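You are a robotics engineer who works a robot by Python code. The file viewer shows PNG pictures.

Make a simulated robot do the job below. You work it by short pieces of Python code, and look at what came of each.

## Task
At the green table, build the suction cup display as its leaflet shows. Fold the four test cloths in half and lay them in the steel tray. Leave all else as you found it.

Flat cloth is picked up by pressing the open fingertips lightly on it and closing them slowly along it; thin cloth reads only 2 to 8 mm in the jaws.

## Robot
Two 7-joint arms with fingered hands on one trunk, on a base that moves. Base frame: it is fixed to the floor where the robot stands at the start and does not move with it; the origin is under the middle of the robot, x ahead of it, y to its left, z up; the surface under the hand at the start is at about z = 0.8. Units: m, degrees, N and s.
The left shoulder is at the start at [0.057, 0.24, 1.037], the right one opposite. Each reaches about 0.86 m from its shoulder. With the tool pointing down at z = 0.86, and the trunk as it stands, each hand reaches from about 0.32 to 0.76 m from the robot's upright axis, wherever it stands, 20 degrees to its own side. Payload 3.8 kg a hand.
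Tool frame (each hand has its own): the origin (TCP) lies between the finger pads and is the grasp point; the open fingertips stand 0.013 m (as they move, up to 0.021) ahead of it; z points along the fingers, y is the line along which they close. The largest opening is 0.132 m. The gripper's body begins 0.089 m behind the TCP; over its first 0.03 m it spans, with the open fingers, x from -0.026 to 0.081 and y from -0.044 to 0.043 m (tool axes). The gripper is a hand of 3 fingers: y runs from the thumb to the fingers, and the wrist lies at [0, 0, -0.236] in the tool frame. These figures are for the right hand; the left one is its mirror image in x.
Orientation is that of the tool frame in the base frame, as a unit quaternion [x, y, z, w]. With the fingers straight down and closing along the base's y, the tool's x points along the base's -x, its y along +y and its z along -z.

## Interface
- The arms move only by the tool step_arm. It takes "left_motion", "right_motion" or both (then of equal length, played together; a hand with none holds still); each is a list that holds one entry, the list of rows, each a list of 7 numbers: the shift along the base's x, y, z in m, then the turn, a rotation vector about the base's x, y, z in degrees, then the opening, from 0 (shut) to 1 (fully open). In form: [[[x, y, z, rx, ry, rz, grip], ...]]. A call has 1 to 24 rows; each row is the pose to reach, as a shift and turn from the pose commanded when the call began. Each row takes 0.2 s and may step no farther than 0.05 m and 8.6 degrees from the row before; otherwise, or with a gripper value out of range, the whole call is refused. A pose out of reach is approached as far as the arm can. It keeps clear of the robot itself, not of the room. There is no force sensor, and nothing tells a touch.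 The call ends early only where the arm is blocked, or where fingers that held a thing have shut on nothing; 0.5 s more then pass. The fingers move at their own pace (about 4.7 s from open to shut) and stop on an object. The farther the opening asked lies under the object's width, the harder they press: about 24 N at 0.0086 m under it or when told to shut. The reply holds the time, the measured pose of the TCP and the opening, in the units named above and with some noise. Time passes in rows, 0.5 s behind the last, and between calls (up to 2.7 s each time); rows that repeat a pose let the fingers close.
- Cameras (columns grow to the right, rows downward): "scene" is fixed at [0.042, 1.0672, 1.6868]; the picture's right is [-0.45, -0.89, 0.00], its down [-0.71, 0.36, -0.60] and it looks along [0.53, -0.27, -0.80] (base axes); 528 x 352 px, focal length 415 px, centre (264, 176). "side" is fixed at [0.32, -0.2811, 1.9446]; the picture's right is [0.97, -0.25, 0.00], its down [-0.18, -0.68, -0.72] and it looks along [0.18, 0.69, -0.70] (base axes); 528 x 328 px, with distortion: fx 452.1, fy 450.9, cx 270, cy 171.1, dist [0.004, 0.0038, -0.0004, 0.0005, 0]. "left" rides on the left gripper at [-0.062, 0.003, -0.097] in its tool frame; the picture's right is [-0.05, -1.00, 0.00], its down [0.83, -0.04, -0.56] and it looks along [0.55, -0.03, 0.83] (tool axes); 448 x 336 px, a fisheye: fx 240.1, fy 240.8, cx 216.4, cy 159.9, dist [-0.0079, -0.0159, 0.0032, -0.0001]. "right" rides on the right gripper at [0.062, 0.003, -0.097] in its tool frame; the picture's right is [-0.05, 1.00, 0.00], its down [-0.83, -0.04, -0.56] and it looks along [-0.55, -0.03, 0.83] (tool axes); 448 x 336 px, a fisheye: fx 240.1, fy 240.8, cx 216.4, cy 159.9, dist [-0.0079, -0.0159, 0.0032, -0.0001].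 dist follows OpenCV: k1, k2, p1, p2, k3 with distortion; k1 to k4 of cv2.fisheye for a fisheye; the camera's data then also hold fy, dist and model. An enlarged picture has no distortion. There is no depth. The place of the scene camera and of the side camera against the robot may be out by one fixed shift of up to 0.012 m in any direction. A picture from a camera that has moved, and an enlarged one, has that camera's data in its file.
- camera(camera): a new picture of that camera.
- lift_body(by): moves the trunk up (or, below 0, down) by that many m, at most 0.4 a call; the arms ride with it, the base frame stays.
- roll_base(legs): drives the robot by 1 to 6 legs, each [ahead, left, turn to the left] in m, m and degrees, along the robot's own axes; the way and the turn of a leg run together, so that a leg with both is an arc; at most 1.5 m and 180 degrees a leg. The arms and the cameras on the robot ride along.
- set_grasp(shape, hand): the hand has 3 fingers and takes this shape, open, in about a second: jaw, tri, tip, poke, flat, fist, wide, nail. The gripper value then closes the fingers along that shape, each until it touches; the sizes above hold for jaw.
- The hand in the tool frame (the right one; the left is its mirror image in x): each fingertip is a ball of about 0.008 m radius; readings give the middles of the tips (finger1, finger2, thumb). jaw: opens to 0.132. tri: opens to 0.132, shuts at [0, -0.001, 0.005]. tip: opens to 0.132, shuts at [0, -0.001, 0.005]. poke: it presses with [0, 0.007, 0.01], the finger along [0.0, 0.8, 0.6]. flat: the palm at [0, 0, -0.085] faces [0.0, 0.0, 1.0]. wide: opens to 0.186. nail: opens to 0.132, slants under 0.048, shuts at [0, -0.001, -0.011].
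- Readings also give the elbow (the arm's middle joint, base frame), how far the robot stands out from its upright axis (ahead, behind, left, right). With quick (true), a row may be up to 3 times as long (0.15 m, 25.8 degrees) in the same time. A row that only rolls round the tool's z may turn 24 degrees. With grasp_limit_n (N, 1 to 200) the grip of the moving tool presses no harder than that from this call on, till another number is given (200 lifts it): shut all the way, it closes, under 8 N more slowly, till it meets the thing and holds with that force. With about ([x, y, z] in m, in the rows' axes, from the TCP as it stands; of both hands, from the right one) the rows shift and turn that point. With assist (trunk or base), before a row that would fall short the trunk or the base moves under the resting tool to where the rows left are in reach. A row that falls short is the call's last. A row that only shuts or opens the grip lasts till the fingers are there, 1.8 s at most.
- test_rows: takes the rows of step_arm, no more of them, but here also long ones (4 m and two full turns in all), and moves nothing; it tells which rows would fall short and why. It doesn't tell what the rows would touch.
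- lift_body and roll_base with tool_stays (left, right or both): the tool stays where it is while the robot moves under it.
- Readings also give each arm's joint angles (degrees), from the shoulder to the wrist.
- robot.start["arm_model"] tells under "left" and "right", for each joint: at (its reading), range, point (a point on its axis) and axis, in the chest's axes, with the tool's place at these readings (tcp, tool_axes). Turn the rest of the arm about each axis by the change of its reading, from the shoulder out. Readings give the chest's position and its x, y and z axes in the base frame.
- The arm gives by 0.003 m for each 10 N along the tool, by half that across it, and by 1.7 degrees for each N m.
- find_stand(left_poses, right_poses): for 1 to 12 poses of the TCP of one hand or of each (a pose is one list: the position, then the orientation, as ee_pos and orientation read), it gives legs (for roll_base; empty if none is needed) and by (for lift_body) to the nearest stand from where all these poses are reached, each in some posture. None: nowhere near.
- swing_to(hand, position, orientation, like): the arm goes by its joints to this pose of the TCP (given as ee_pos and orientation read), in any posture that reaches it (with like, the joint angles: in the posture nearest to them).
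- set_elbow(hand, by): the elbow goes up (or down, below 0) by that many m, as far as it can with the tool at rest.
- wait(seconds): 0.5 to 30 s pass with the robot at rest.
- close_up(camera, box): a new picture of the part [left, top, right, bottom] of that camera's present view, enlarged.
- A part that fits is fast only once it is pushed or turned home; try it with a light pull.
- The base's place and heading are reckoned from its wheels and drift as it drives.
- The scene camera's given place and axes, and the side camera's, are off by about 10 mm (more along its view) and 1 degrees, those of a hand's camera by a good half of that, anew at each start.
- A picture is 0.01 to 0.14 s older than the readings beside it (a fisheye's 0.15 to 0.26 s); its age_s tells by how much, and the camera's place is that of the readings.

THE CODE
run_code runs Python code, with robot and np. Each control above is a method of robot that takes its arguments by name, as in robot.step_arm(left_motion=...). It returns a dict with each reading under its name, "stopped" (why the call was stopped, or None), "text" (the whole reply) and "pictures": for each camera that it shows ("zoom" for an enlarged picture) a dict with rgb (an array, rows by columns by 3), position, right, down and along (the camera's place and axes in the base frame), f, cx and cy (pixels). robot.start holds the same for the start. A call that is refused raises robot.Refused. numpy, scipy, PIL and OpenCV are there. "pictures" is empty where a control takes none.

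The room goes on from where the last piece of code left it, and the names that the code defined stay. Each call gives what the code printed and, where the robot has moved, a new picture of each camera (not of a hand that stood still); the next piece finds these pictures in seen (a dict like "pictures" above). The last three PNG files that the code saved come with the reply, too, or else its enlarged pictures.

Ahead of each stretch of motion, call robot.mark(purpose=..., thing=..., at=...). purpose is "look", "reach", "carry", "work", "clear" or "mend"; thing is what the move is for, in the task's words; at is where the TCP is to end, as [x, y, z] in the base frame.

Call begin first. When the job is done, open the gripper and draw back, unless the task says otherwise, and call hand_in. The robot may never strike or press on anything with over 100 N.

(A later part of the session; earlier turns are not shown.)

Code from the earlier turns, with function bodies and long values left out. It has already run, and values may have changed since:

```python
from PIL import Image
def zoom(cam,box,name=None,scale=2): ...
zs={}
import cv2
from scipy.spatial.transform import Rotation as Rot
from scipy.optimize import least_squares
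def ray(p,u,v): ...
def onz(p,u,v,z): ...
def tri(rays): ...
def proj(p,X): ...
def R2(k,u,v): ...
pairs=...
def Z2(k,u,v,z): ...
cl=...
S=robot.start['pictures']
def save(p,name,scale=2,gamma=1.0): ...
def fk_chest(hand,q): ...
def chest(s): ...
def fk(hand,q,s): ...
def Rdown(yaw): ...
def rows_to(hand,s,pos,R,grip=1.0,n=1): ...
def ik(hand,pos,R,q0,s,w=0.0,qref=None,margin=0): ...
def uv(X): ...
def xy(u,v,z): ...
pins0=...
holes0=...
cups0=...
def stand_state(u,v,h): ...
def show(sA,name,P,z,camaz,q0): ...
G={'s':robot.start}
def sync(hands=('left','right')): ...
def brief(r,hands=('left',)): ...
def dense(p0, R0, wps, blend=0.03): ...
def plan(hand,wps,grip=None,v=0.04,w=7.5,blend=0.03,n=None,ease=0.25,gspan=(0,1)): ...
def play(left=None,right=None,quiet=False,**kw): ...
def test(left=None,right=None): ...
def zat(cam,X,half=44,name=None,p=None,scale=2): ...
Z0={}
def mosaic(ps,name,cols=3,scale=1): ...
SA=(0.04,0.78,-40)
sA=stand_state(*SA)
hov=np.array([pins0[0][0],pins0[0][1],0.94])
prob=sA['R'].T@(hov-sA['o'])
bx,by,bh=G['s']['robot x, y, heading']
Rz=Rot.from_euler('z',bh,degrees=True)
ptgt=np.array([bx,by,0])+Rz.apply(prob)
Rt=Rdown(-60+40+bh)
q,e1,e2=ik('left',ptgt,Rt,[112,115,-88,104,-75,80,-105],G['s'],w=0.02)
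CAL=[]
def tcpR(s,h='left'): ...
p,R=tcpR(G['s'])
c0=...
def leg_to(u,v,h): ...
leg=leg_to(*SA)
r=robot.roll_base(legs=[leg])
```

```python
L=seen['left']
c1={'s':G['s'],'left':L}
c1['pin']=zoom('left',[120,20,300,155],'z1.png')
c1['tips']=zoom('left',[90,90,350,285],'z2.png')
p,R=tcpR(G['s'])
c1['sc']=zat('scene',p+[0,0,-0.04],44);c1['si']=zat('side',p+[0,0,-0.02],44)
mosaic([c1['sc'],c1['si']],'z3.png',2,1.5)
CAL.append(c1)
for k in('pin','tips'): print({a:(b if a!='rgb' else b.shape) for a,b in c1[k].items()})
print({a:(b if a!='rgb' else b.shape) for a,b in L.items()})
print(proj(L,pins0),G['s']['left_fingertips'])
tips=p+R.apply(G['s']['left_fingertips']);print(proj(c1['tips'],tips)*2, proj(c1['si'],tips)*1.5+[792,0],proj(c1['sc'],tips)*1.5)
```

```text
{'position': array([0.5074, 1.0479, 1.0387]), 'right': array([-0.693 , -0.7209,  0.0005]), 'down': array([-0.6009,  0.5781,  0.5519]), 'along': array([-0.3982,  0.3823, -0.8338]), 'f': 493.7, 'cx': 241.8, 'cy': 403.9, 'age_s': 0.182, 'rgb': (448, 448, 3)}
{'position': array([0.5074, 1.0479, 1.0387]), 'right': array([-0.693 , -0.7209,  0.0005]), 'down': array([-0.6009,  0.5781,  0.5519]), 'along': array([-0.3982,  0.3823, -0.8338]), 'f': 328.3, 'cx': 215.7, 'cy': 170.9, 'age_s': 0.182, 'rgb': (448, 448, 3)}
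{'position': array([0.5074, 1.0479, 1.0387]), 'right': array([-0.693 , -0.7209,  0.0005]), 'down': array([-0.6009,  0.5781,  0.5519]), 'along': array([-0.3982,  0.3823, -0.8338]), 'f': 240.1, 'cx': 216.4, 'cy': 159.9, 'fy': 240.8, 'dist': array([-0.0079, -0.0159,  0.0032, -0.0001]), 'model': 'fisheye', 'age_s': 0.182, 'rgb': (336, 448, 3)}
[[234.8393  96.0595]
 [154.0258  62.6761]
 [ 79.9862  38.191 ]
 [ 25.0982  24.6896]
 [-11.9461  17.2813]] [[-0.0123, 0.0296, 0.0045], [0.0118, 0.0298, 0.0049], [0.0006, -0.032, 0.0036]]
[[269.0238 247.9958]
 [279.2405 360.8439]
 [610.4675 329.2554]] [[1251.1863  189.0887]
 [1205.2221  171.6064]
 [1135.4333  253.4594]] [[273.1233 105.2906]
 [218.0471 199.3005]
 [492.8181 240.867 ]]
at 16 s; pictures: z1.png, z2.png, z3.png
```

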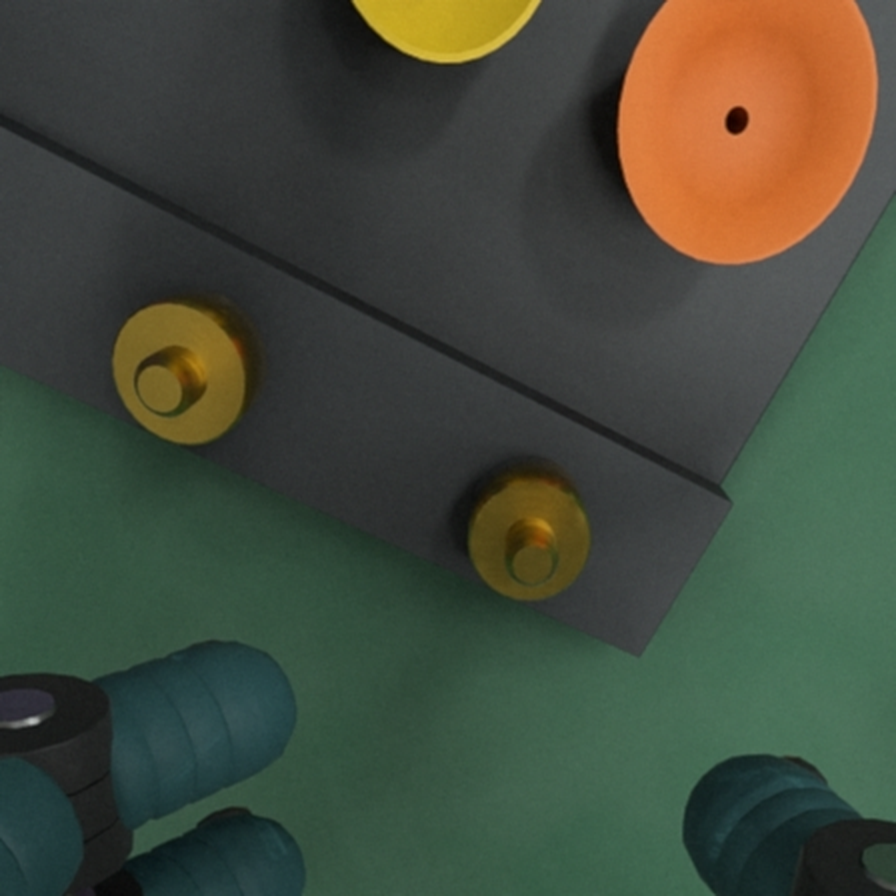

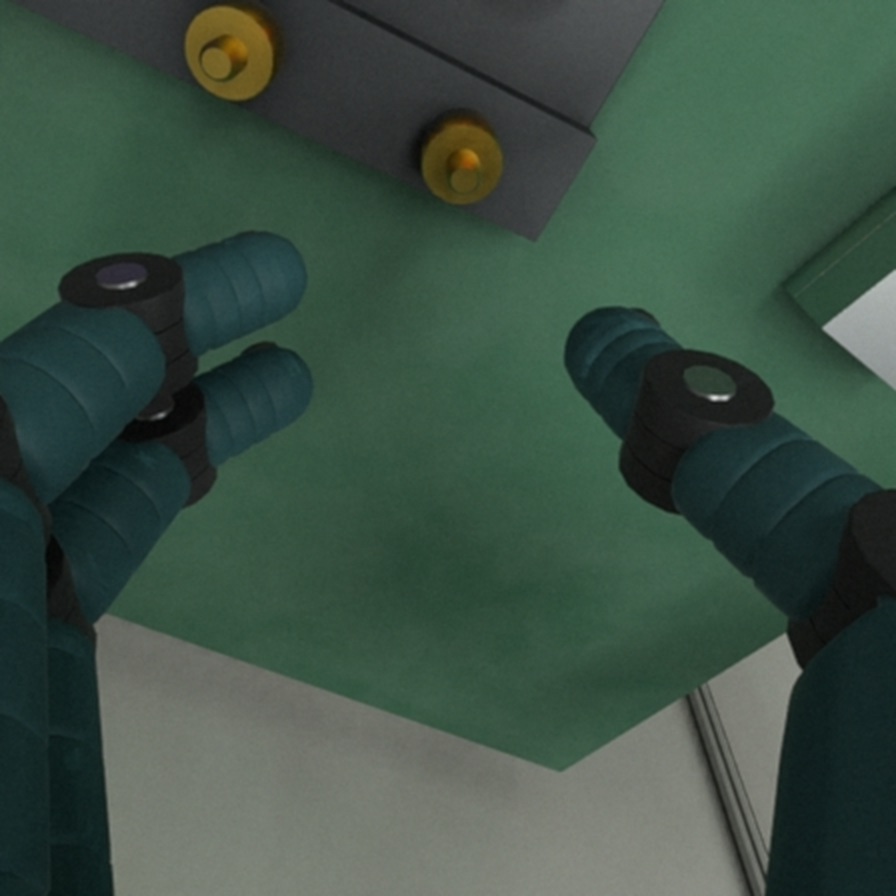

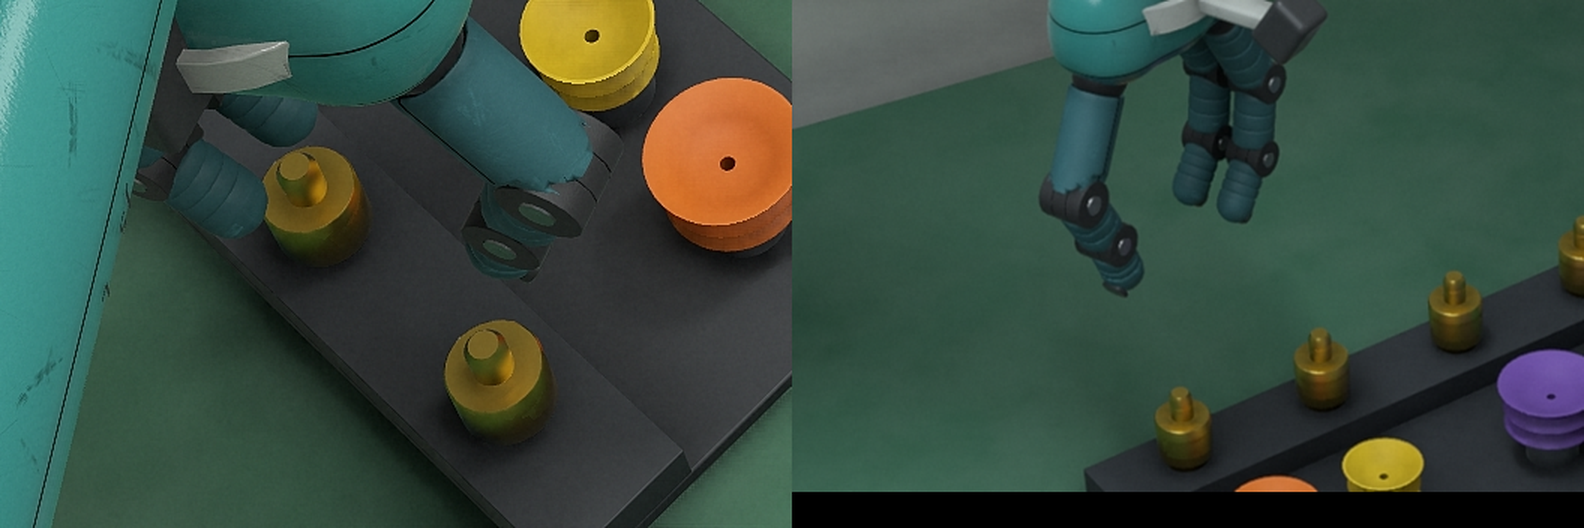

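```python
from scipy.ndimage import map_coordinates,gaussian_filter
from PIL import ImageDraw
def circ(c,r,a,n=None):
    c=np.array(c,float)
    if n is None: e1=np.array([1.,0,0]);e2=np.array([0,1.,0])
    else:
        n=np.array(n,float);n/=np.linalg.norm(n);e1=np.array([1.,0,0]);e1=e1-n*(e1@n);e1/=np.linalg.norm(e1);e2=np.cross(n,e1)
    return c+r*(np.outer(np.cos(a),e1)+np.outer(np.sin(a),e2))
def edges(p,P,Pout,win,sig=1.0,chan=None):
    # strongest colour step along the image normal through each P
    img=p['rgb'].astype(float);img=gaussian_filter(img,(sig,sig,0))
    a=proj(p,P);t=np.gradient(a,axis=0);nn=np.stack([t[:,1],-t[:,0]],1);nn/=np.linalg.norm(nn,axis=1)[:,None]+1e-12
    nn*=np.sign(np.sum(nn*(proj(p,Pout)-a),1))[:,None]
    s=np.arange(-win,win+0.01,0.25);pts=a[:,None,:]+s[None,:,None]*nn[:,None,:]
    prof=np.stack([map_coordinates(img[:,:,k],[pts[...,1]-0.5,pts[...,0]-0.5],order=1,mode='nearest') for k in range(3)],-1)
    g=np.gradient(prof,axis=1)*4
    m=np.linalg.norm(g,axis=2) if chan is None else np.maximum(0,-g@np.array(chan,float))
    i=m.argmax(1);e=pts[np.arange(len(a)),i];w=m.max(1)
    H,Wd=img.shape[:2];ok=(i>0)&(i<len(s)-1)&(e[:,0]>2)&(e[:,0]<Wd-2)&(e[:,1]>2)&(e[:,1]<H-2)
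    return e,w*ok
def rays(p,e):
    return np.array([ray(p,u,v)[1] for u,v in e]) if p.get('model') else (lambda d:d/np.linalg.norm(d,axis=1)[:,None])(np.outer((e[:,0]-p['cx'])/p['f'],p['right'])+np.outer((e[:,1]-p['cy'])/p['f'],p['down'])+p['along'])
def fitc(p,c,r,wins=(14,6,3),free_r=True,arc=None,chan=None,sig=1.0,minw=2.0):
    c=np.array(c,float).copy();o=np.array(p['position'])
    a=np.radians(np.arange(0,360,3)) if arc is None else np.radians(np.arange(arc[0],arc[1],2.))
    for win in wins:
        e,w=edges(p,circ(c,r,a),circ(c,r*1.1,a),win,sig,chan);k=w>minw
        d=rays(p,e[k]);X=o+d*((c[2]-o[2])/d[:,2])[:,None]
        px=np.linalg.norm(c-o)/p['f']
        f=lambda x:(np.hypot(X[:,0]-x[0],X[:,1]-x[1])-(x[2] if free_r else r))/px
        s=least_squares(lambda x:f(x/1000),np.r_[c[:2],r]*1000,loss='cauchy',f_scale=max(0.6,win/6))
        c[:2]=s.x[:2]/1000
        if free_r:r=s.x[2]/1000
    res=f(s.x/1000);inl=np.abs(res)<1.0
    return {'c':c,'r':r,'inl':inl.sum()/len(a),'rms':float(np.sqrt(np.mean(res[inl]**2))),'e':e[k][inl],'p':p}
def draw(p,circles=(),pts=(),scale=1):
    im=Image.fromarray(p['rgb']).resize((int(p['rgb'].shape[1]*scale),int(p['rgb'].shape[0]*scale)),Image.LANCZOS);d=ImageDraw.Draw(im)
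    for cc in circles:
        for u,v in proj(p,circ(cc[0],cc[1],np.radians(np.arange(0,360,8)),cc[2] if len(cc)>2 else None))*scale: d.ellipse([u-1,v-1,u,v],fill=(255,0,0))
    for X in pts:
        u,v=proj(p,X)[0]*scale;d.line([u-4,v,u+4,v],fill=(255,0,255));d.line([u,v-4,u,v+4],fill=(255,0,255))
    return np.array(im)
for i in range(5): Z0['si_h%d'%i]=zat('side',holes0[i],22)
cupR={'white':0.014,'yellow':0.017,'orange':0.020,'purple':0.023,'teal':0.026}
F={};ims=[]
def blob(p,fn):
    m=fn(p['rgb'].astype(float)).astype(np.uint8);n,lab,stt,cen=cv2.connectedComponentsWithStats(m)
    H,Wd=m.shape;k=[j for j in range(1,n) if stt[j,4]>150];j=min(k,key=lambda j:np.hypot(cen[j][0]-Wd/2,cen[j][1]-H/2));return cen[j]
for i in range(5):
    for cam in('sc','si'):
        p=Z0['%s_h%d'%(cam,i)]
        c=holes0[i]+([0.003,0.001,0] if cam=='sc' else [-0.004,0,0])
        f=fitc(p,c,0.0085,wins=(25,12,6,3),chan=[-1,-1,-1]);F[cam,'h%d'%i]=f;print(cam,i,f['c'],round(f['r'],5),f['inl'],round(f['rms'],2));ims.append(draw(p,[(f['c'],f['r'])])[60:290,130:400])
mosaic(ims,'z1.png',4)
ims=[]
cpx={'sc':{'orange':(698,433),'yellow':(620,359),'purple':(489,247),'teal':(392,162),'white':(251,101)},'si':{'orange':(281,455),'yellow':(394,409),'purple':(568,326),'teal':(704,264),'white':(825,175)}}
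for k in cupR:
    for cam,zk in(('sc','sc_rack'),('si','side_rack')):
        p=Z0['%s_%s'%(cam,k)];c=Z2(zk,*cpx[cam][k],cups0[k][2])
        f=fitc(p,c,0.0018,wins=(9,5,3),chan=[-1,-1,-1]);F[cam,'c_'+k]=f
        g=fitc(p,f['c']+[0,0,0.008],cupR[k],wins=(12,6,3));F[cam,'r_'+k]=g
        print(cam,k,f['c'],round(f['r'],5),round(f['inl'],2),g['c'],round(g['r'],5),round(g['inl'],2));ims.append(draw(p,[(f['c'],f['r']),(g['c'],g['r'])])[30:320,100:430])
mosaic(ims,'z2.png',4)
```

```text
sc 0 [0.296  0.9764 0.835 ] 0.00859 0.9583333333333334 0.4
si 0 [0.2905 0.9724 0.835 ] 0.00839 0.9833333333333333 0.25
sc 1 [0.3088 0.9072 0.835 ] 0.00859 0.9916666666666667 0.32
si 1 [0.3026 0.9042 0.835 ] 0.0084 0.9833333333333333 0.28
sc 2 [0.3216 0.8378 0.835 ] 0.00859 1.0 0.32
si 2 [0.3147 0.8357 0.835 ] 0.00839 0.9583333333333334 0.28
sc 3 [0.3344 0.7684 0.835 ] 0.0086 1.0 0.35
si 3 [0.3268 0.7669 0.835 ] 0.00842 0.9916666666666667 0.3
sc 4 [0.3473 0.6987 0.835 ] 0.00862 0.9833333333333333 0.33
si 4 [0.3389 0.6985 0.835 ] 0.00842 1.0 0.23
sc white [0.7456 1.1376 0.8341] 0.0019 1.0 [0.7446 1.1376 0.8421] 0.01399 0.98
si white [0.7384 1.1315 0.8341] 0.00175 1.0 [0.738  1.1297 0.8421] 0.01398 0.98
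sc yellow [0.5334 1.0278 0.8358] 0.00193 1.0 [0.5329 1.0279 0.8438] 0.01702 0.99
si yellow [0.5263 1.0232 0.8358] 0.00183 1.0 [0.5261 1.0218 0.8438] 0.01696 0.99
sc orange [0.4839 1.0101 0.8366] 0.00194 1.0 [0.4835 1.0102 0.8446] 0.02003 1.0
si orange [0.477  1.0056 0.8366] 0.00185 0.99 [0.4769 1.0046 0.8446] 0.01994 1.0
sc purple [0.6139 1.0614 0.8368] 0.00192 1.0 [0.6135 1.0615 0.8448] 0.023 0.98
si purple [0.6067 1.0559 0.8368] 0.00182 0.99 [0.6065 1.0552 0.8448] 0.02292 0.98
sc teal [0.679  1.0872 0.8369] 0.00193 1.0 [0.6787 1.0873 0.8449] 0.02599 0.83
si teal [0.6716 1.0817 0.8369] 0.00183 0.99 [0.6715 1.0812 0.8449] 0.02588 0.99
at 16 s; pictures: z1.png, z2.png
```

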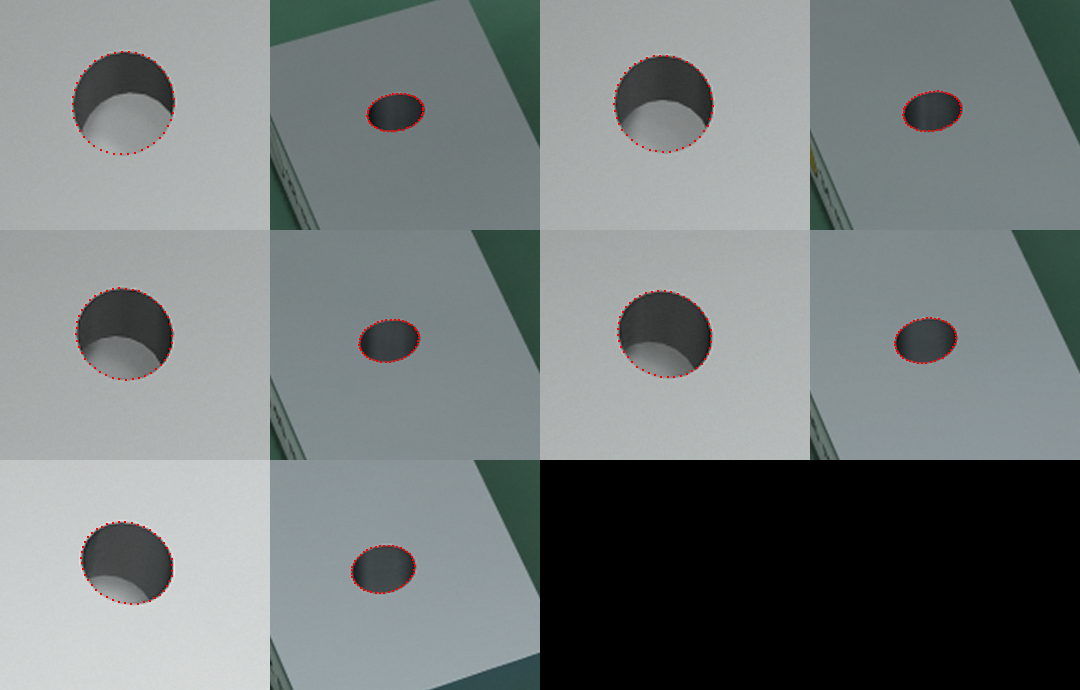

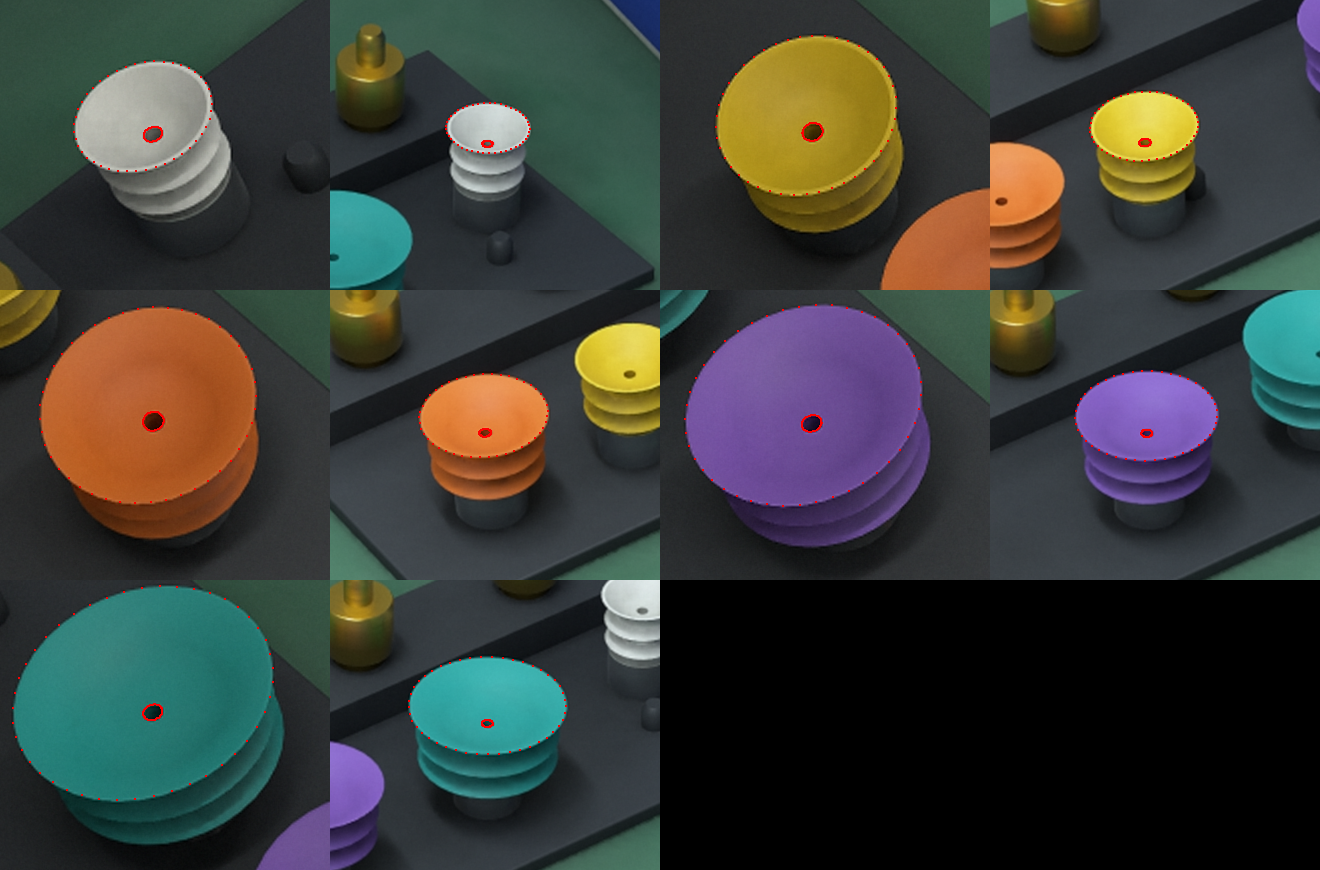

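```python
ims=[]
ppx={'sc':[(557,537),(449,434),(346,337),(249,246),(160,160)],'si':[(183,322),(327,260),(467,201),(602,143),(734,87)]}
for i in range(5):
    for cam,zk in(('sc','sc_rack'),('si','side_rack')):
        p=Z0['%s_pin%d'%(cam,i)];c=Z2(zk,*ppx[cam][i],0.855)
        f=fitc(p,c,0.0035,wins=(4,3,2),free_r=False,minw=0.8);F[cam,'pt%d'%i]=f
        g=fitc(p,f['c']+[0,0,-0.014],0.0115,wins=(8,5,3));F[cam,'pb%d'%i]=g
        print(cam,i,f['c'],round(f['inl'],2),g['c'],round(g['r'],5),round(g['inl'],2));ims.append(draw(p,[(f['c'],f['r']),(g['c'],g['r'])],scale=1.5)[140:430,260:560])
mosaic(ims,'z1.png',4)
```

```text
sc 0 [0.4564 1.0802 0.855 ] 0.9 [0.4572 1.0801 0.841 ] 0.01152 0.97
si 0 [0.4502 1.0768 0.855 ] 0.8 [0.4502 1.0784 0.841 ] 0.01164 0.78
sc 1 [0.5214 1.1058 0.855 ] 0.78 [0.5222 1.1057 0.841 ] 0.01155 0.98
si 1 [0.5149 1.1017 0.855 ] 0.75 [0.515  1.1034 0.841 ] 0.01159 0.75
sc 2 [0.5862 1.1316 0.855 ] 0.81 [0.5871 1.1314 0.841 ] 0.01158 0.88
si 2 [0.5799 1.1265 0.855 ] 0.83 [0.5799 1.128  0.841 ] 0.01167 0.7
sc 3 [0.651  1.1571 0.855 ] 0.9 [0.6519 1.157  0.841 ] 0.01156 0.81
si 3 [0.6447 1.1515 0.855 ] 0.82 [0.6448 1.1532 0.841 ] 0.01168 0.78
sc 4 [0.7157 1.1828 0.855 ] 0.87 [0.7166 1.1827 0.841 ] 0.01161 0.78
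si 4 [0.7093 1.1763 0.855 ] 0.81 [0.7096 1.1781 0.841 ] 0.01154 0.7
at 16 s; pictures: z1.png
```

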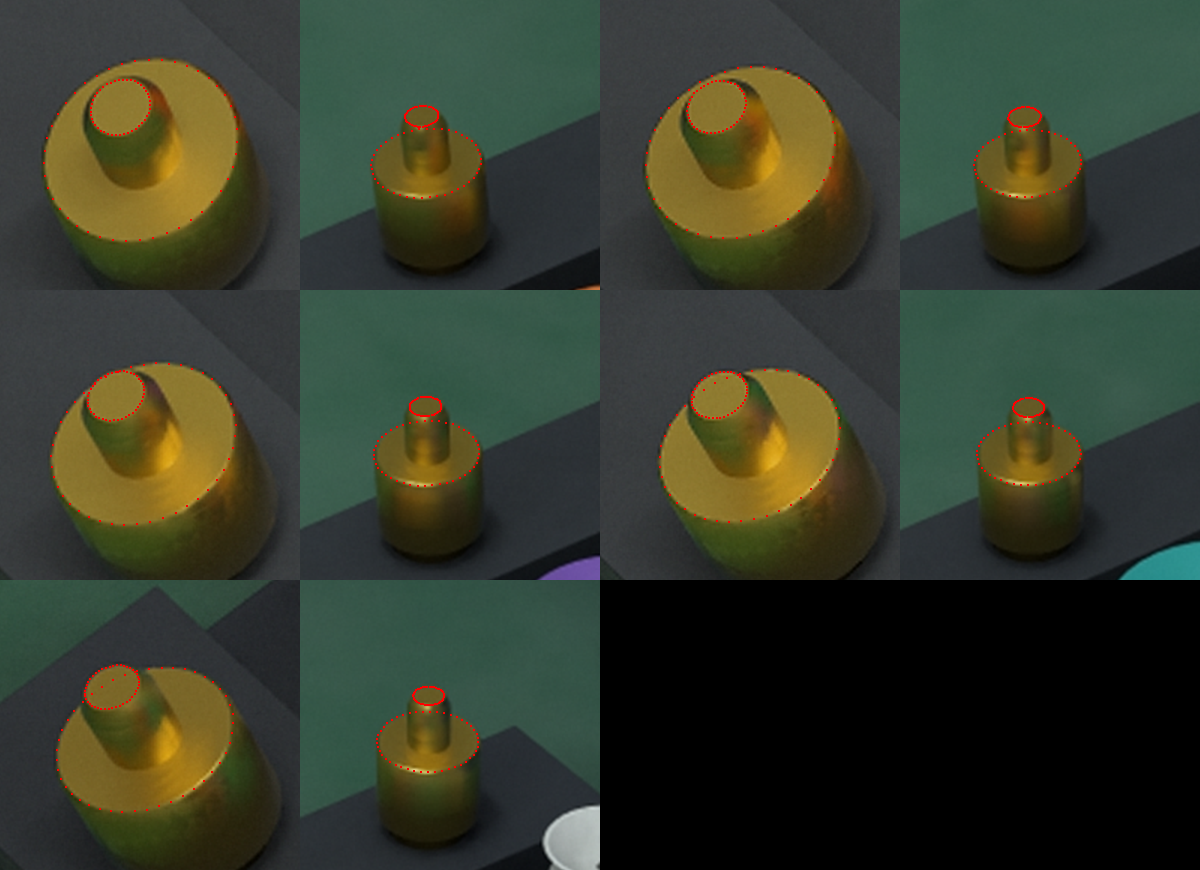

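```python
def camdir(p,X):
    d=np.array(X)-p['position'];M=np.array([p['right'],p['down'],p['along']]);c=np.linalg.solve(M.T,d);return c/np.linalg.norm(c)
def pixdir(p,u,v):
    o,d=ray(p,u,v);return camdir(p,o+d)
def camR(p):
    M=np.array([p['right'],p['down'],p['along']]).T;u,_,vt=np.linalg.svd(M);return u@vt
obs=[] # cam,name,dir,sigma(rad)
for (cam,k),f in F.items(): obs.append((cam,k,camdir(f['p'],f['c']),0.0001 if k[0]!='p' else 0.0002))
for k,v in cl.items():
    for j,(a,b) in enumerate(v):
        if b:
            obs.append(('sc','cl_%s%d'%(k,j),pixdir(zs['sc_cl'],(a[0]+.5)/2,(a[1]+.5)/2),0.0008))
            obs.append(('si','cl_%s%d'%(k,j),pixdir(zs['side_cl'],(b[0]+.5)/2,(b[1]+.5)/2),0.0006))
for k in('rack_a','rack_b','rack_c','rack_d','rack_e'):
    a,b=pairs[k];obs.append(('sc',k,pixdir(zs['sc_rack'],(a[0]+.5)/2,(a[1]+.5)/2),0.0006));obs.append(('si',k,pixdir(zs['side_rack'],(b[0]+.5)/2,(b[1]+.5)/2),0.0004))
for k,(a,b) in {'bar_c1':((140,548),(391,124)),'bar_c2':((241,696),(220,172))}.items():
    obs.append(('sc',k,pixdir(zs['sc_bar'],(a[0]+.5)/2,(a[1]+.5)/2),0.0006));obs.append(('si',k,pixdir(zs['side_bar'],(b[0]+.5)/2,(b[1]+.5)/2),0.0004))
names=sorted({o[1] for o in obs});C0={'sc':(np.array(S['scene']['position']),camR(S['scene'])),'si':(np.array(S['side']['position']),camR(S['side']))}
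X0=np.array([tri([(C0[o[0]][0],C0[o[0]][1]@o[2]) for o in obs if o[1]==n])[0] for n in names])
def unpack(x):
    C={c:(C0[c][0]+x[6*i:6*i+3]/1000,Rot.from_rotvec(x[6*i+3:6*i+6]/1000).as_matrix()@C0[c][1]) for i,c in enumerate(('sc','si'))}
    return C,dict(zip(names,X0+x[12:].reshape(-1,3)/1000))
def res(x):
    C,X=unpack(x);r=[]
    for cam,k,d,s in obs:
        v=C[cam][1].T@(X[k]-C[cam][0]);r+=list((v/np.linalg.norm(v)-d)/s)
    r+=list(x[:12]/np.array([8,8,8,12,12,12]*2))
    for pre,sg in(('h',0.0001),('pb',0.0002),('pt',0.0003)):
        for i in range(4):
            d=X[pre+str(i+1)]-X[pre+str(i)];r.append(d[2]/sg)
            if pre=='h': r.append((np.linalg.norm(d)-0.07)/0.0001)
    for i in range(5): r+=list((X['pt%d'%i]-X['pb%d'%i])[:2]/0.0004)
    zc=np.array([X[n][2] for n in names if n.startswith('cl_')]);r+=list((zc-zc.mean())/0.001);r.append((zc.mean()-0.802)/0.003)
    r.append((X['r_teal'][2]-X['r_orange'][2])/0.0002);r.append((X['r_purple'][2]-X['r_orange'][2])/0.0002);r.append((X['r_white'][2]-X['r_yellow'][2])/0.0003)
    return np.array(r)
sol=least_squares(res,np.zeros(12+3*len(names)),loss='soft_l1')
CF,XW=unpack(sol.x);print(sol.x[:12],np.sqrt(np.mean(sol.fun**2)))
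for n in names: print(n,XW[n])
print([np.linalg.norm(XW['pb%d'%(i+1)]-XW['pb%d'%i]) for i in range(4)])
def fixp(p,cam):
    q=dict(p);o,R=CF[cam];q['position']=o;q['right'],q['down'],q['along']=R.T;return q
for k in cupR:
    print(k,[fitc(fixp(Z0[c+'_'+k],c),XW['r_'+k],cupR[k],wins=(4,3))['r'] for c in('sc','si')])
```

```text
[-1.3613 -2.8472 -2.3959 13.7235 -2.5361 -5.2148  1.3593  2.8458  4.018   1.2133 -2.5262 -0.9642] 0.4165940174372182
bar_c1 [0.3223 1.0339 0.8336]
bar_c2 [0.2538 1.0221 0.8337]
c_orange [0.4834 1.0167 0.8366]
c_purple [0.6137 1.0672 0.8372]
c_teal [0.6789 1.0926 0.8377]
c_white [0.7462 1.1427 0.8352]
c_yellow [0.5329 1.0341 0.8361]
cl_blue0 [0.4427 0.6521 0.8009]
cl_blue1 [0.4872 0.461  0.802 ]
cl_blue2 [0.2959 0.4174 0.8019]
cl_blue3 [0.25   0.6075 0.8019]
cl_cream0 [0.5062 0.4082 0.8022]
cl_cream3 [0.3104 0.3766 0.8029]
cl_grey0 [0.6777 0.6999 0.8019]
cl_grey1 [0.7136 0.5083 0.8013]
cl_grey2 [0.5196 0.4742 0.8016]
cl_grey3 [0.484  0.6666 0.8016]
cl_red0 [0.7301 0.4646 0.8017]
cl_red1 [0.7712 0.2731 0.8018]
cl_red3 [0.5366 0.4239 0.802 ]
h0 [0.2957 0.9841 0.834 ]
h1 [0.3079 0.9152 0.834 ]
h2 [0.32   0.8462 0.834 ]
h3 [0.3321 0.7773 0.834 ]
h4 [0.3442 0.7083 0.834 ]
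pb0 [0.4561 1.0866 0.8437]
pb1 [0.5213 1.1118 0.8436]
pb2 [0.5864 1.1371 0.8436]
pb3 [0.6516 1.1623 0.8436]
pb4 [0.7167 1.1877 0.8435]
pt0 [0.4561 1.0866 0.8563]
pt1 [0.5213 1.1118 0.8563]
pt2 [0.5865 1.1372 0.8562]
pt3 [0.6517 1.1624 0.8562]
pt4 [0.7168 1.1877 0.8562]
r_orange [0.4831 1.0167 0.8444]
r_purple [0.6138 1.0672 0.8445]
r_teal [0.6791 1.0927 0.8451]
r_white [0.7462 1.1427 0.842 ]
r_yellow [0.533  1.0341 0.8429]
rack_a [0.4589 0.9701 0.8047]
rack_b [0.7927 1.0997 0.8046]
rack_c [0.412  1.0887 0.8193]
rack_d [0.7468 1.22   0.819 ]
rack_e [0.4263 1.0537 0.8184]
[np.float64(0.06986527648133657), np.float64(0.0699078407016787), np.float64(0.06988916136611063), np.float64(0.06987530554146046)]
white [np.float64(0.014023132083112549), np.float64(0.014070219186184866)]
yellow [np.float64(0.017011441382033834), np.float64(0.01706383265490039)]
orange [np.float64(0.019997217670208924), np.float64(0.020065864534982256)]
purple [np.float64(0.023010159605331752), np.float64(0.023070002274038284)]
teal [np.float64(0.026006662042682416), np.float64(0.026060684201272354)]
at 16 s; pictures: none, as the robot has not moved
```

```python
tz=[zoom('left',[125,105,200,180]),zoom('left',[125,145,200,220]),zoom('left',[245,130,320,205])]
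mosaic(tz,'z1.png',3,1.0)
for t in tz: print(t['f'],t['cx'],t['cy'],t['rgb'].shape)
L=seen['left']
hz={}
for k,(u,v) in {'pb0':(227,95),'pb1':(150,63),'pb2':(81,38),'r_orange':(270,22)}.items():
    hz[k]=zoom('left',[u-35,max(0,v-35),u+35,max(0,v-35)+70])
mosaic(list(hz.values()),'z2.png',2,1.0)
```

```text
1315.8 538.0 327.1 (448, 448, 3)
1311.6 537.7 90.0 (448, 448, 3)
1288.6 -154.8 179.3 (448, 448, 3)
at 16 s; pictures: z1.png, z2.png
```

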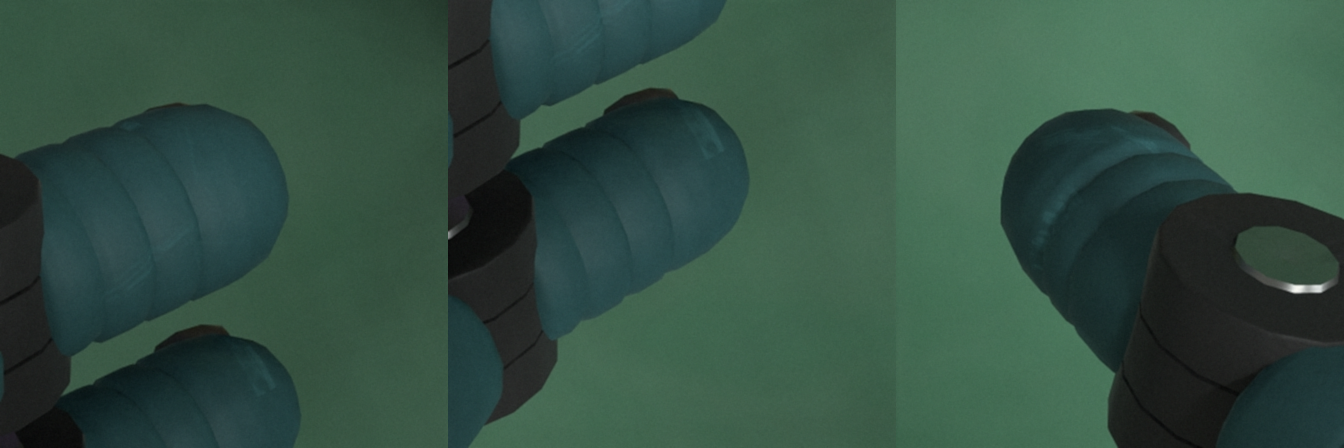

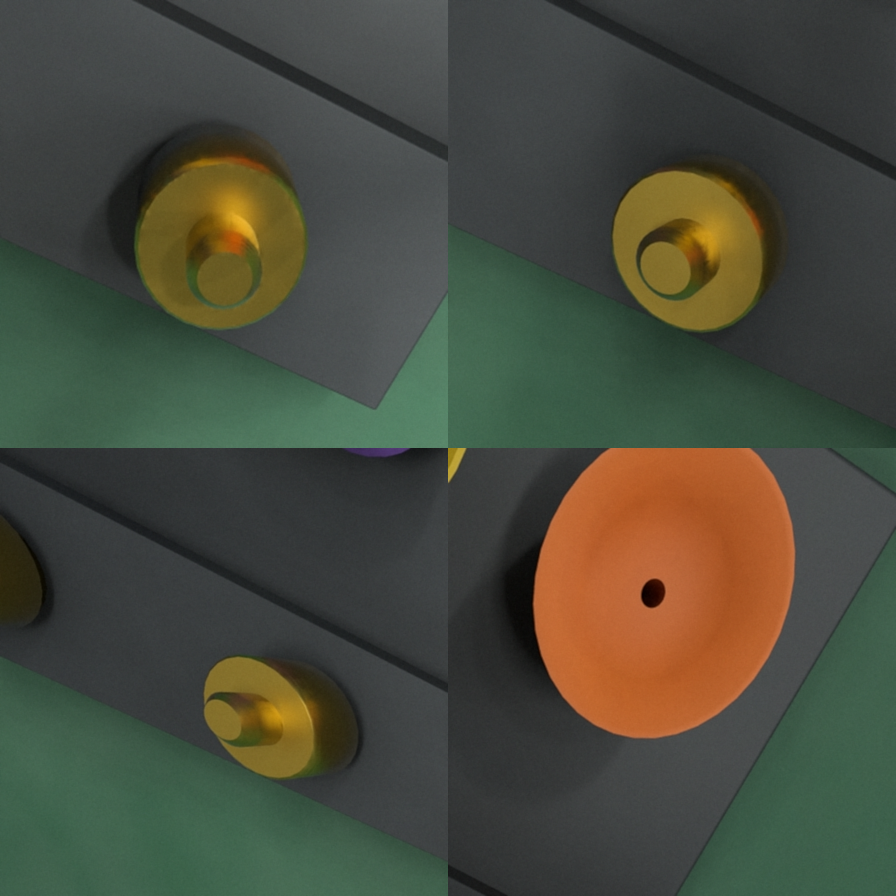

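```python
tp=[[(205,104),(250,120),(276,150),(287,185),(288,215),(272,255)],
    [(232,99),(265,109),(288,134),(300,165),(299,190),(291,215),(272,240)],
    [(214,108),(184,110),(147,122),(119,152),(106,190),(106,220),(116,245)]]
def cone(p,pts):
    D=np.array([pixdir(p,u+.5,v+.5) for u,v in pts]);n=np.linalg.lstsq(D,np.ones(len(D)),rcond=None)[0];a=np.arccos(1/np.linalg.norm(n));return n/np.linalg.norm(n),a,D
p,R=tcpR(G['s']);Rc=camR(L)
Mgiven={'t':R.inv().apply(L['position']-p),'R':R.as_matrix().T@Rc};print(Mgiven)
tipsT=np.mean([c['s']['left_fingertips'] for c in CAL]+[[[-0.0123,0.0296,0.0045],[0.0118,0.0298,0.0049],[0.0006,-0.032,0.0036]]],0);print(tipsT)
cones=[cone(t,q) for t,q in zip(tz,tp)]
for (n,a,D),T in zip(cones,tipsT):
    dT=Mgiven['R']@n;dist=np.linalg.norm(T-Mgiven['t']);print('r',np.sin(a)*dist,'obs-pred',Mgiven['t']+dT*dist-T)
# open hand, raw start picture
save(S['left']['rgb'][105:185,50:130],'z1.png',10);save(S['left']['rgb'][130:210,315:395],'z2.png',10)
# PnP from world features
def setpose(p,o,Rm):
    q=dict(p);q['position']=np.array(o);q['right'],q['down'],q['along']=Rm.T;return q
ims=[];hobs=[]
for k,(u,v),r0 in [('pb0',(221,247),0.0116),('pb1',(240,250),0.0116),('pb2',(259,269),0.0116),('r_orange',(216,130),0.02)]:
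    q=hz[k];c=onz(q,u,v,XW[k][2]);f=fitc(q,c,r0,wins=(12,6,3));print(k,f['c']-XW[k],f['r'],f['inl']);ims.append(draw(q,[(f['c'],f['r'])]));hobs.append((k,camdir(q,f['c'])))
q=hz['r_orange'];f=fitc(q,onz(q,205,145,XW['c_orange'][2]),0.0019,wins=(6,3),chan=[-1,-1,-1]);print(f['c']-XW['c_orange']);hobs.append(('c_orange',camdir(q,f['c'])))
mosaic(ims,'z3.png',4,0.7)
```

```text
{'t': array([-0.0629,  0.0042, -0.0982]), 'R': array([[-0.0506,  0.8303,  0.555 ],
       [-0.9987, -0.0421, -0.0281],
       [-0.    , -0.5557,  0.8314]])}
[[-0.0123  0.0296  0.0045]
 [ 0.0118  0.0298  0.0049]
 [ 0.0006 -0.032   0.0036]]
r 0.008133496269963535 obs-pred [ 0.0044  0.0014 -0.0027]
r 0.0077864890423920575 obs-pred [ 0.0038  0.0011 -0.0031]
r 0.008759092791280568 obs-pred [ 0.0036 -0.0005 -0.0025]
pb0 [-0.0019 -0.0004  0.    ] 0.012406328171301485 0.6333333333333333
pb1 [ 0.0003 -0.      0.    ] 0.01188137402596139 0.975
pb2 [ 0.0025 -0.0002  0.    ] 0.011879410619588672 0.9416666666666667
r_orange [-0.0017 -0.0027  0.    ] 0.020611294089801165 0.8166666666666667
[-0.0021 -0.0028  0.    ]
at 16 s; pictures: z1.png, z2.png, z3.png
```

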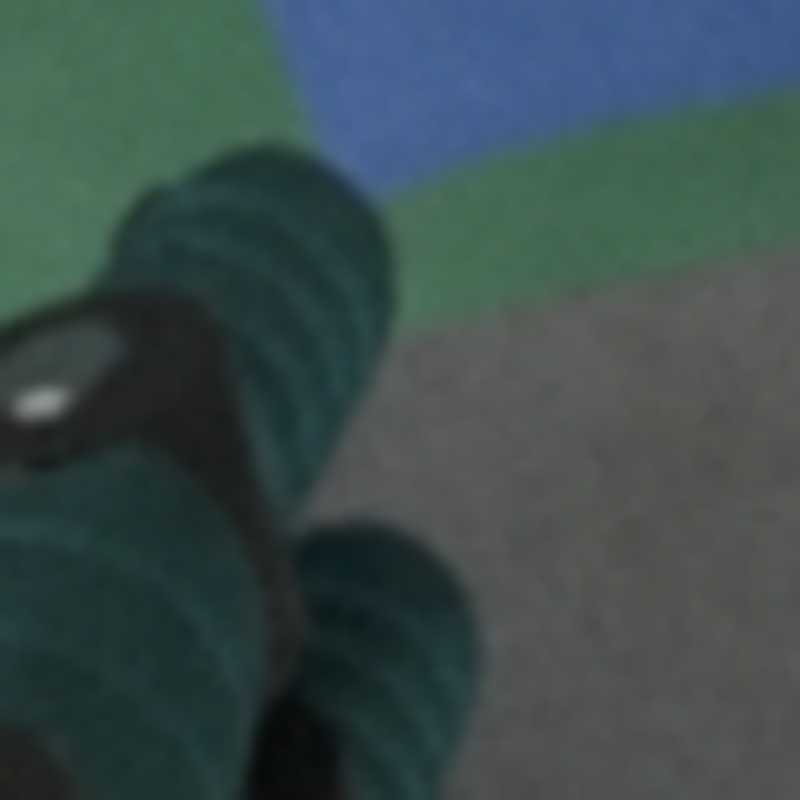

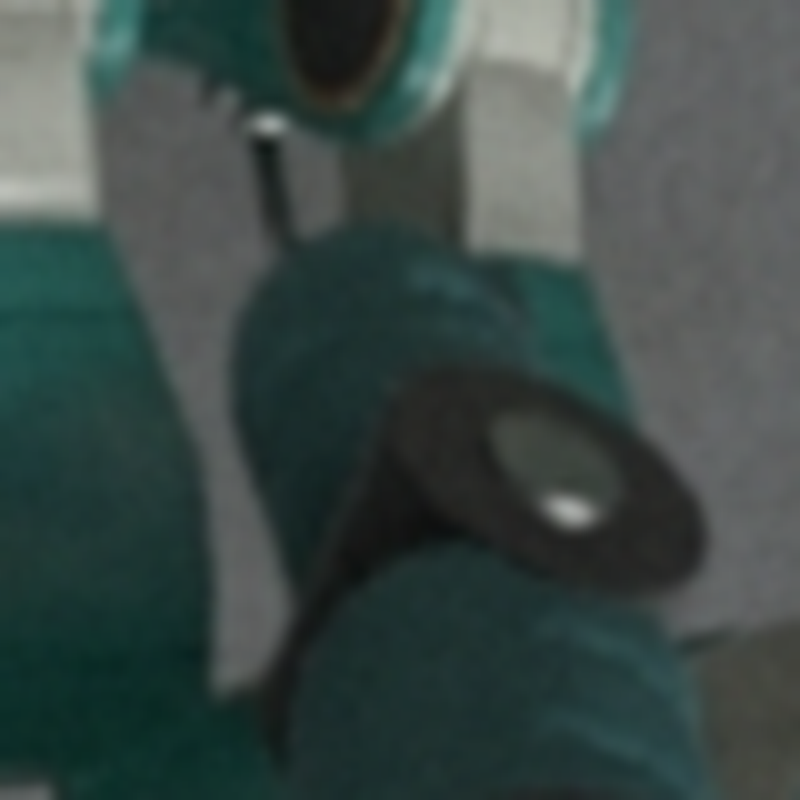

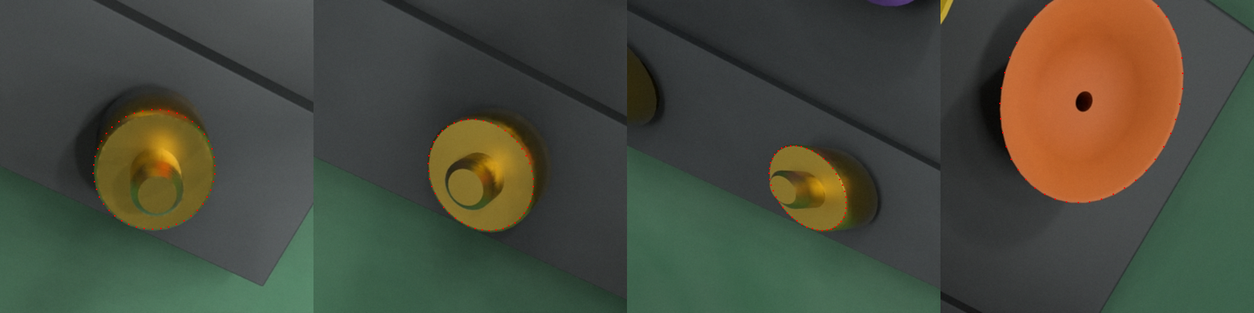

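```python
SL=S['left']
raw=[([50,105],[(215,160),(270,142),(325,158),(372,200),(395,260),(393,320)]),([50,105],[(300,535),(355,518),(415,535),(462,580),(483,640),(478,700)]),([315,130],[(232,400),(232,340),(255,280),(305,238),(370,217),(430,228)])]
Dopen=[np.array([pixdir(SL,o[0]+u/10,o[1]+v/10) for u,v in pts]) for o,pts in raw]
tipsO=np.array([[-0.0116,0.0740,0.0048],[0.0114,0.0738,0.0046],[0.0,-0.0753,0.0042]])
tipsT=np.array([[-0.0119,0.0297,0.0046],[0.0117,0.0297,0.0047],[0.0002,-0.0318,0.0038]])
Rm0=Mgiven['R'];t0=np.array([-0.062,0.003,-0.097])
def rs(x):
    t=t0+x[:3]/1000;Rm=Rot.from_rotvec(x[3:6]/1000).as_matrix()@Rm0;r=[]
    for Ds,T,sg in(([c[2] for c in cones],tipsT,0.15),(Dopen,tipsO,0.3)):
        for j in range(3):
            d=Ds[j]@Rm.T;r+=list((np.linalg.norm(np.cross(d,T[j]-t),axis=1)*1000-x[6+(j==2)])/sg)
    return np.r_[r,x[3:6]/8,x[:3]/6]
so=least_squares(rs,np.r_[np.zeros(6),8,8]);print(so.x,np.sqrt(np.mean(so.fun**2)))
MT={'t':t0+so.x[:3]/1000,'R':Rot.from_rotvec(so.x[3:6]/1000).as_matrix()@Rm0}
def toolW_guess():
    p,R=tcpR(G['s']);return p+G.get('off',np.zeros(3)),(G.get('dR',Rot.identity())*R)
def handcam(pic,pW,RW): return setpose(pic,pW+RW.apply(MT['t']),RW.as_matrix()@MT['R'])
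def hzoom(X,pW,RW,size=0.02,minhalf=30):
    # enlarged hand picture around world point X, with the camera set to the given tool pose
    full=handcam(SL,pW,RW);u,v=proj(full,X)[0];half=max(minhalf,size/np.linalg.norm(X-full['position'])*240)
    if not(8<u<440 and 8<v<328): return None
    u=np.clip(u,half,448-half);v=np.clip(v,half,336-half)
    return handcam(zoom('left',[float(u-half),float(v-half),float(u+half),float(v+half)]),pW,RW)
def pnp(obs,pW,RW,rot_sig=0.01):
    # obs: (world point, direction in camera, sigma)
    def f(x):
        R=Rot.from_rotvec(x[3:]/1000)*RW;o=pW+x[:3]/1000+R.apply(MT['t']);Rc=R.as_matrix()@MT['R'];r=[]
        for X,d,sg in obs:
            v=Rc.T@(X-o);r+=list((v/np.linalg.norm(v)-d)/sg)
        return np.r_[r,x[3:]/1000/rot_sig,x[:3]/20]
    s=least_squares(f,np.zeros(6),loss='soft_l1');cov=np.linalg.inv(s.jac.T@s.jac)
    return pW+s.x[:3]/1000,Rot.from_rotvec(s.x[3:]/1000)*RW,np.sqrt(np.mean(s.fun[:-6]**2)),np.sqrt(np.diag(cov))
p,R=tcpR(G['s'])
ob=[(XW[k],d,0.001) for k,d in hobs if k!='pb0']+[(XW['pt0'],pixdir(hz['pb0'],224.5,280.5),0.001)]
pW,RW,rms,sd=pnp(ob,p,R);print(pW,pW-p,(RW*R.inv()).as_rotvec(degrees=True),rms,sd)
ims=[]
for k,r0 in(('h0',0.0085),('h1',0.0085),('pb3',0.0116)):
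    q=hzoom(XW[k],pW,RW);f=fitc(q,XW[k],r0,wins=(14,6,3),chan=[-1,-1,-1] if k[0]=='h' else None);print(k,f['c']-XW[k],f['r'],f['inl']);ims.append(draw(q,[(f['c'],f['r'])]));ob.append((XW[k],camdir(q,f['c']),0.001))
pW,RW,rms,sd=pnp(ob,p,R);print(pW,pW-p,(RW*R.inv()).as_rotvec(degrees=True),rms,sd)
tips=pW+RW.apply(tipsT)
mosaic(ims+[draw(fixp(c1['si'],'si'),pts=tips,scale=1),draw(fixp(c1['sc'],'sc'),pts=tips,scale=1)],'z1.png',3,1)
```

```text
[-3.4284  0.9709  4.7414 -3.6549  5.1005 -5.1453  7.4907  8.6435] 0.7998352575794568
[0.4603 1.0933 0.9395] [-0.0012  0.0028 -0.0007] [-0.1495 -0.2453  0.2776] 0.4202561758233472 [0.7621 0.7851 0.6474 7.6997 7.5426 1.6272]
h0 [-0.0004 -0.0001  0.    ] 0.00847409260119713 1.0
h1 [0.0001 0.0002 0.    ] 0.008380846369295866 1.0
pb3 [-0.0003 -0.0003  0.    ] 0.011704463577776516 0.9
[0.4599 1.0937 0.9394] [-0.0016  0.0032 -0.0008] [-0.3581 -0.4346  0.2824] 0.3443667893990228 [0.3722 0.5873 0.3212 5.6506 3.5924 0.7296]
at 16 s; pictures: z1.png
```

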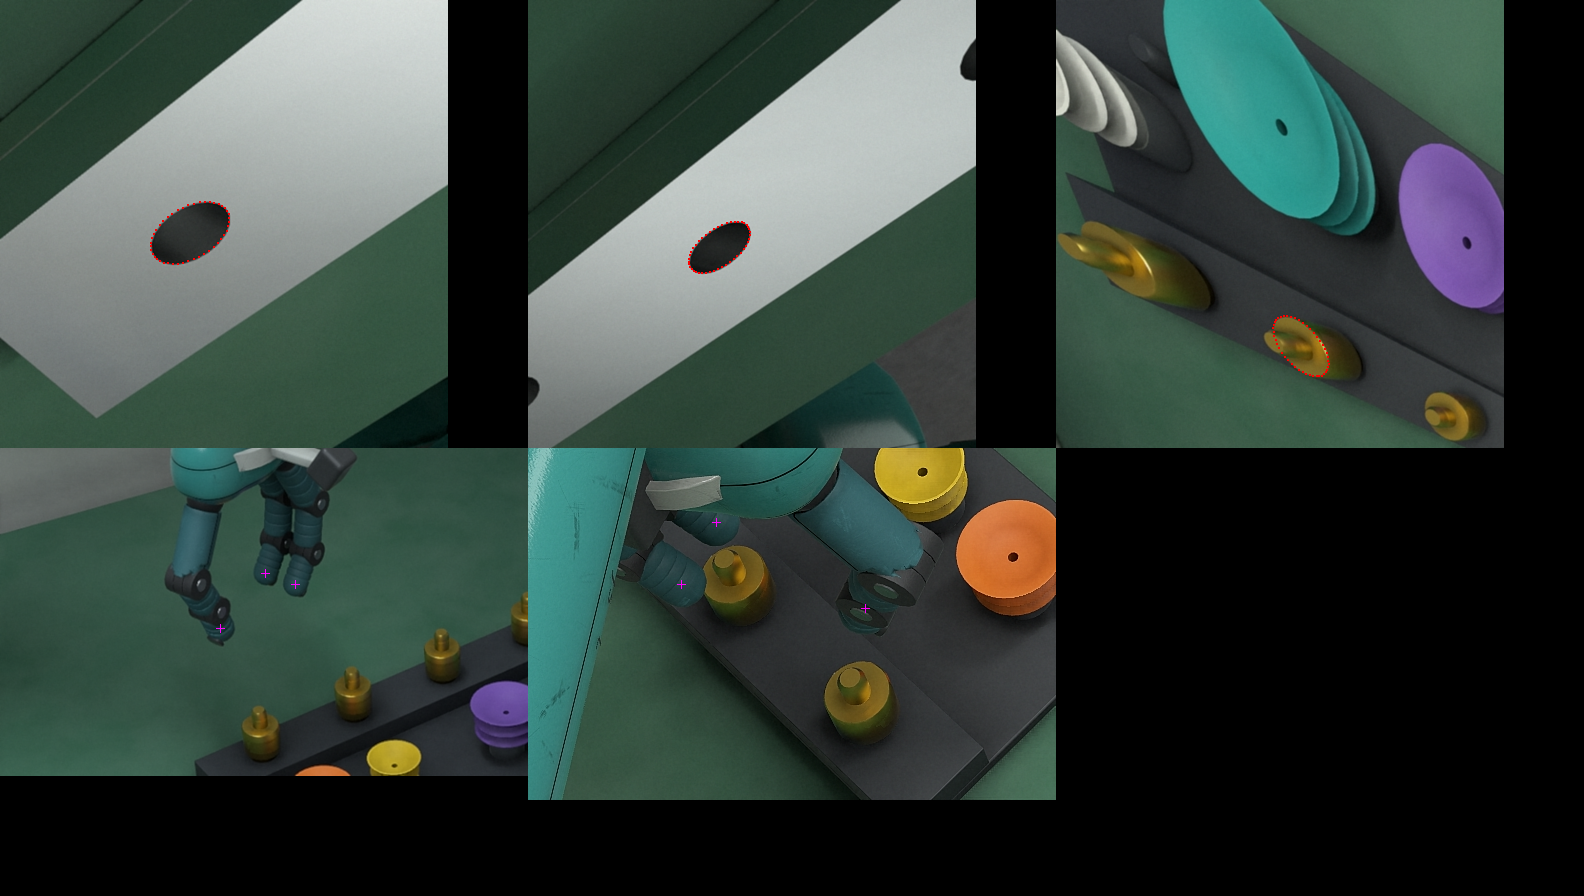

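```python
G['off']=pW-p;G['dR']=RW*R.inv()
def fz(cam,X,half=22):
    c={'scene':'sc','side':'si'}[cam];return fixp(zat(cam,X,half,p=fixp(S[cam],c)),c)
def spheres(q,tips,rad=(0.0075,0.0075,0.0086)): return [(T,r,T-q['position']) for T,r in zip(tips,rad)]
a=fz('side',tips.mean(0),18);b=fz('scene',tips.mean(0),30)
mosaic([draw(a,spheres(a,tips),scale=1.5),draw(b,spheres(b,tips),scale=1.5)],'z1.png',2,1)
```

```text
at 16 s; pictures: z1.png
```

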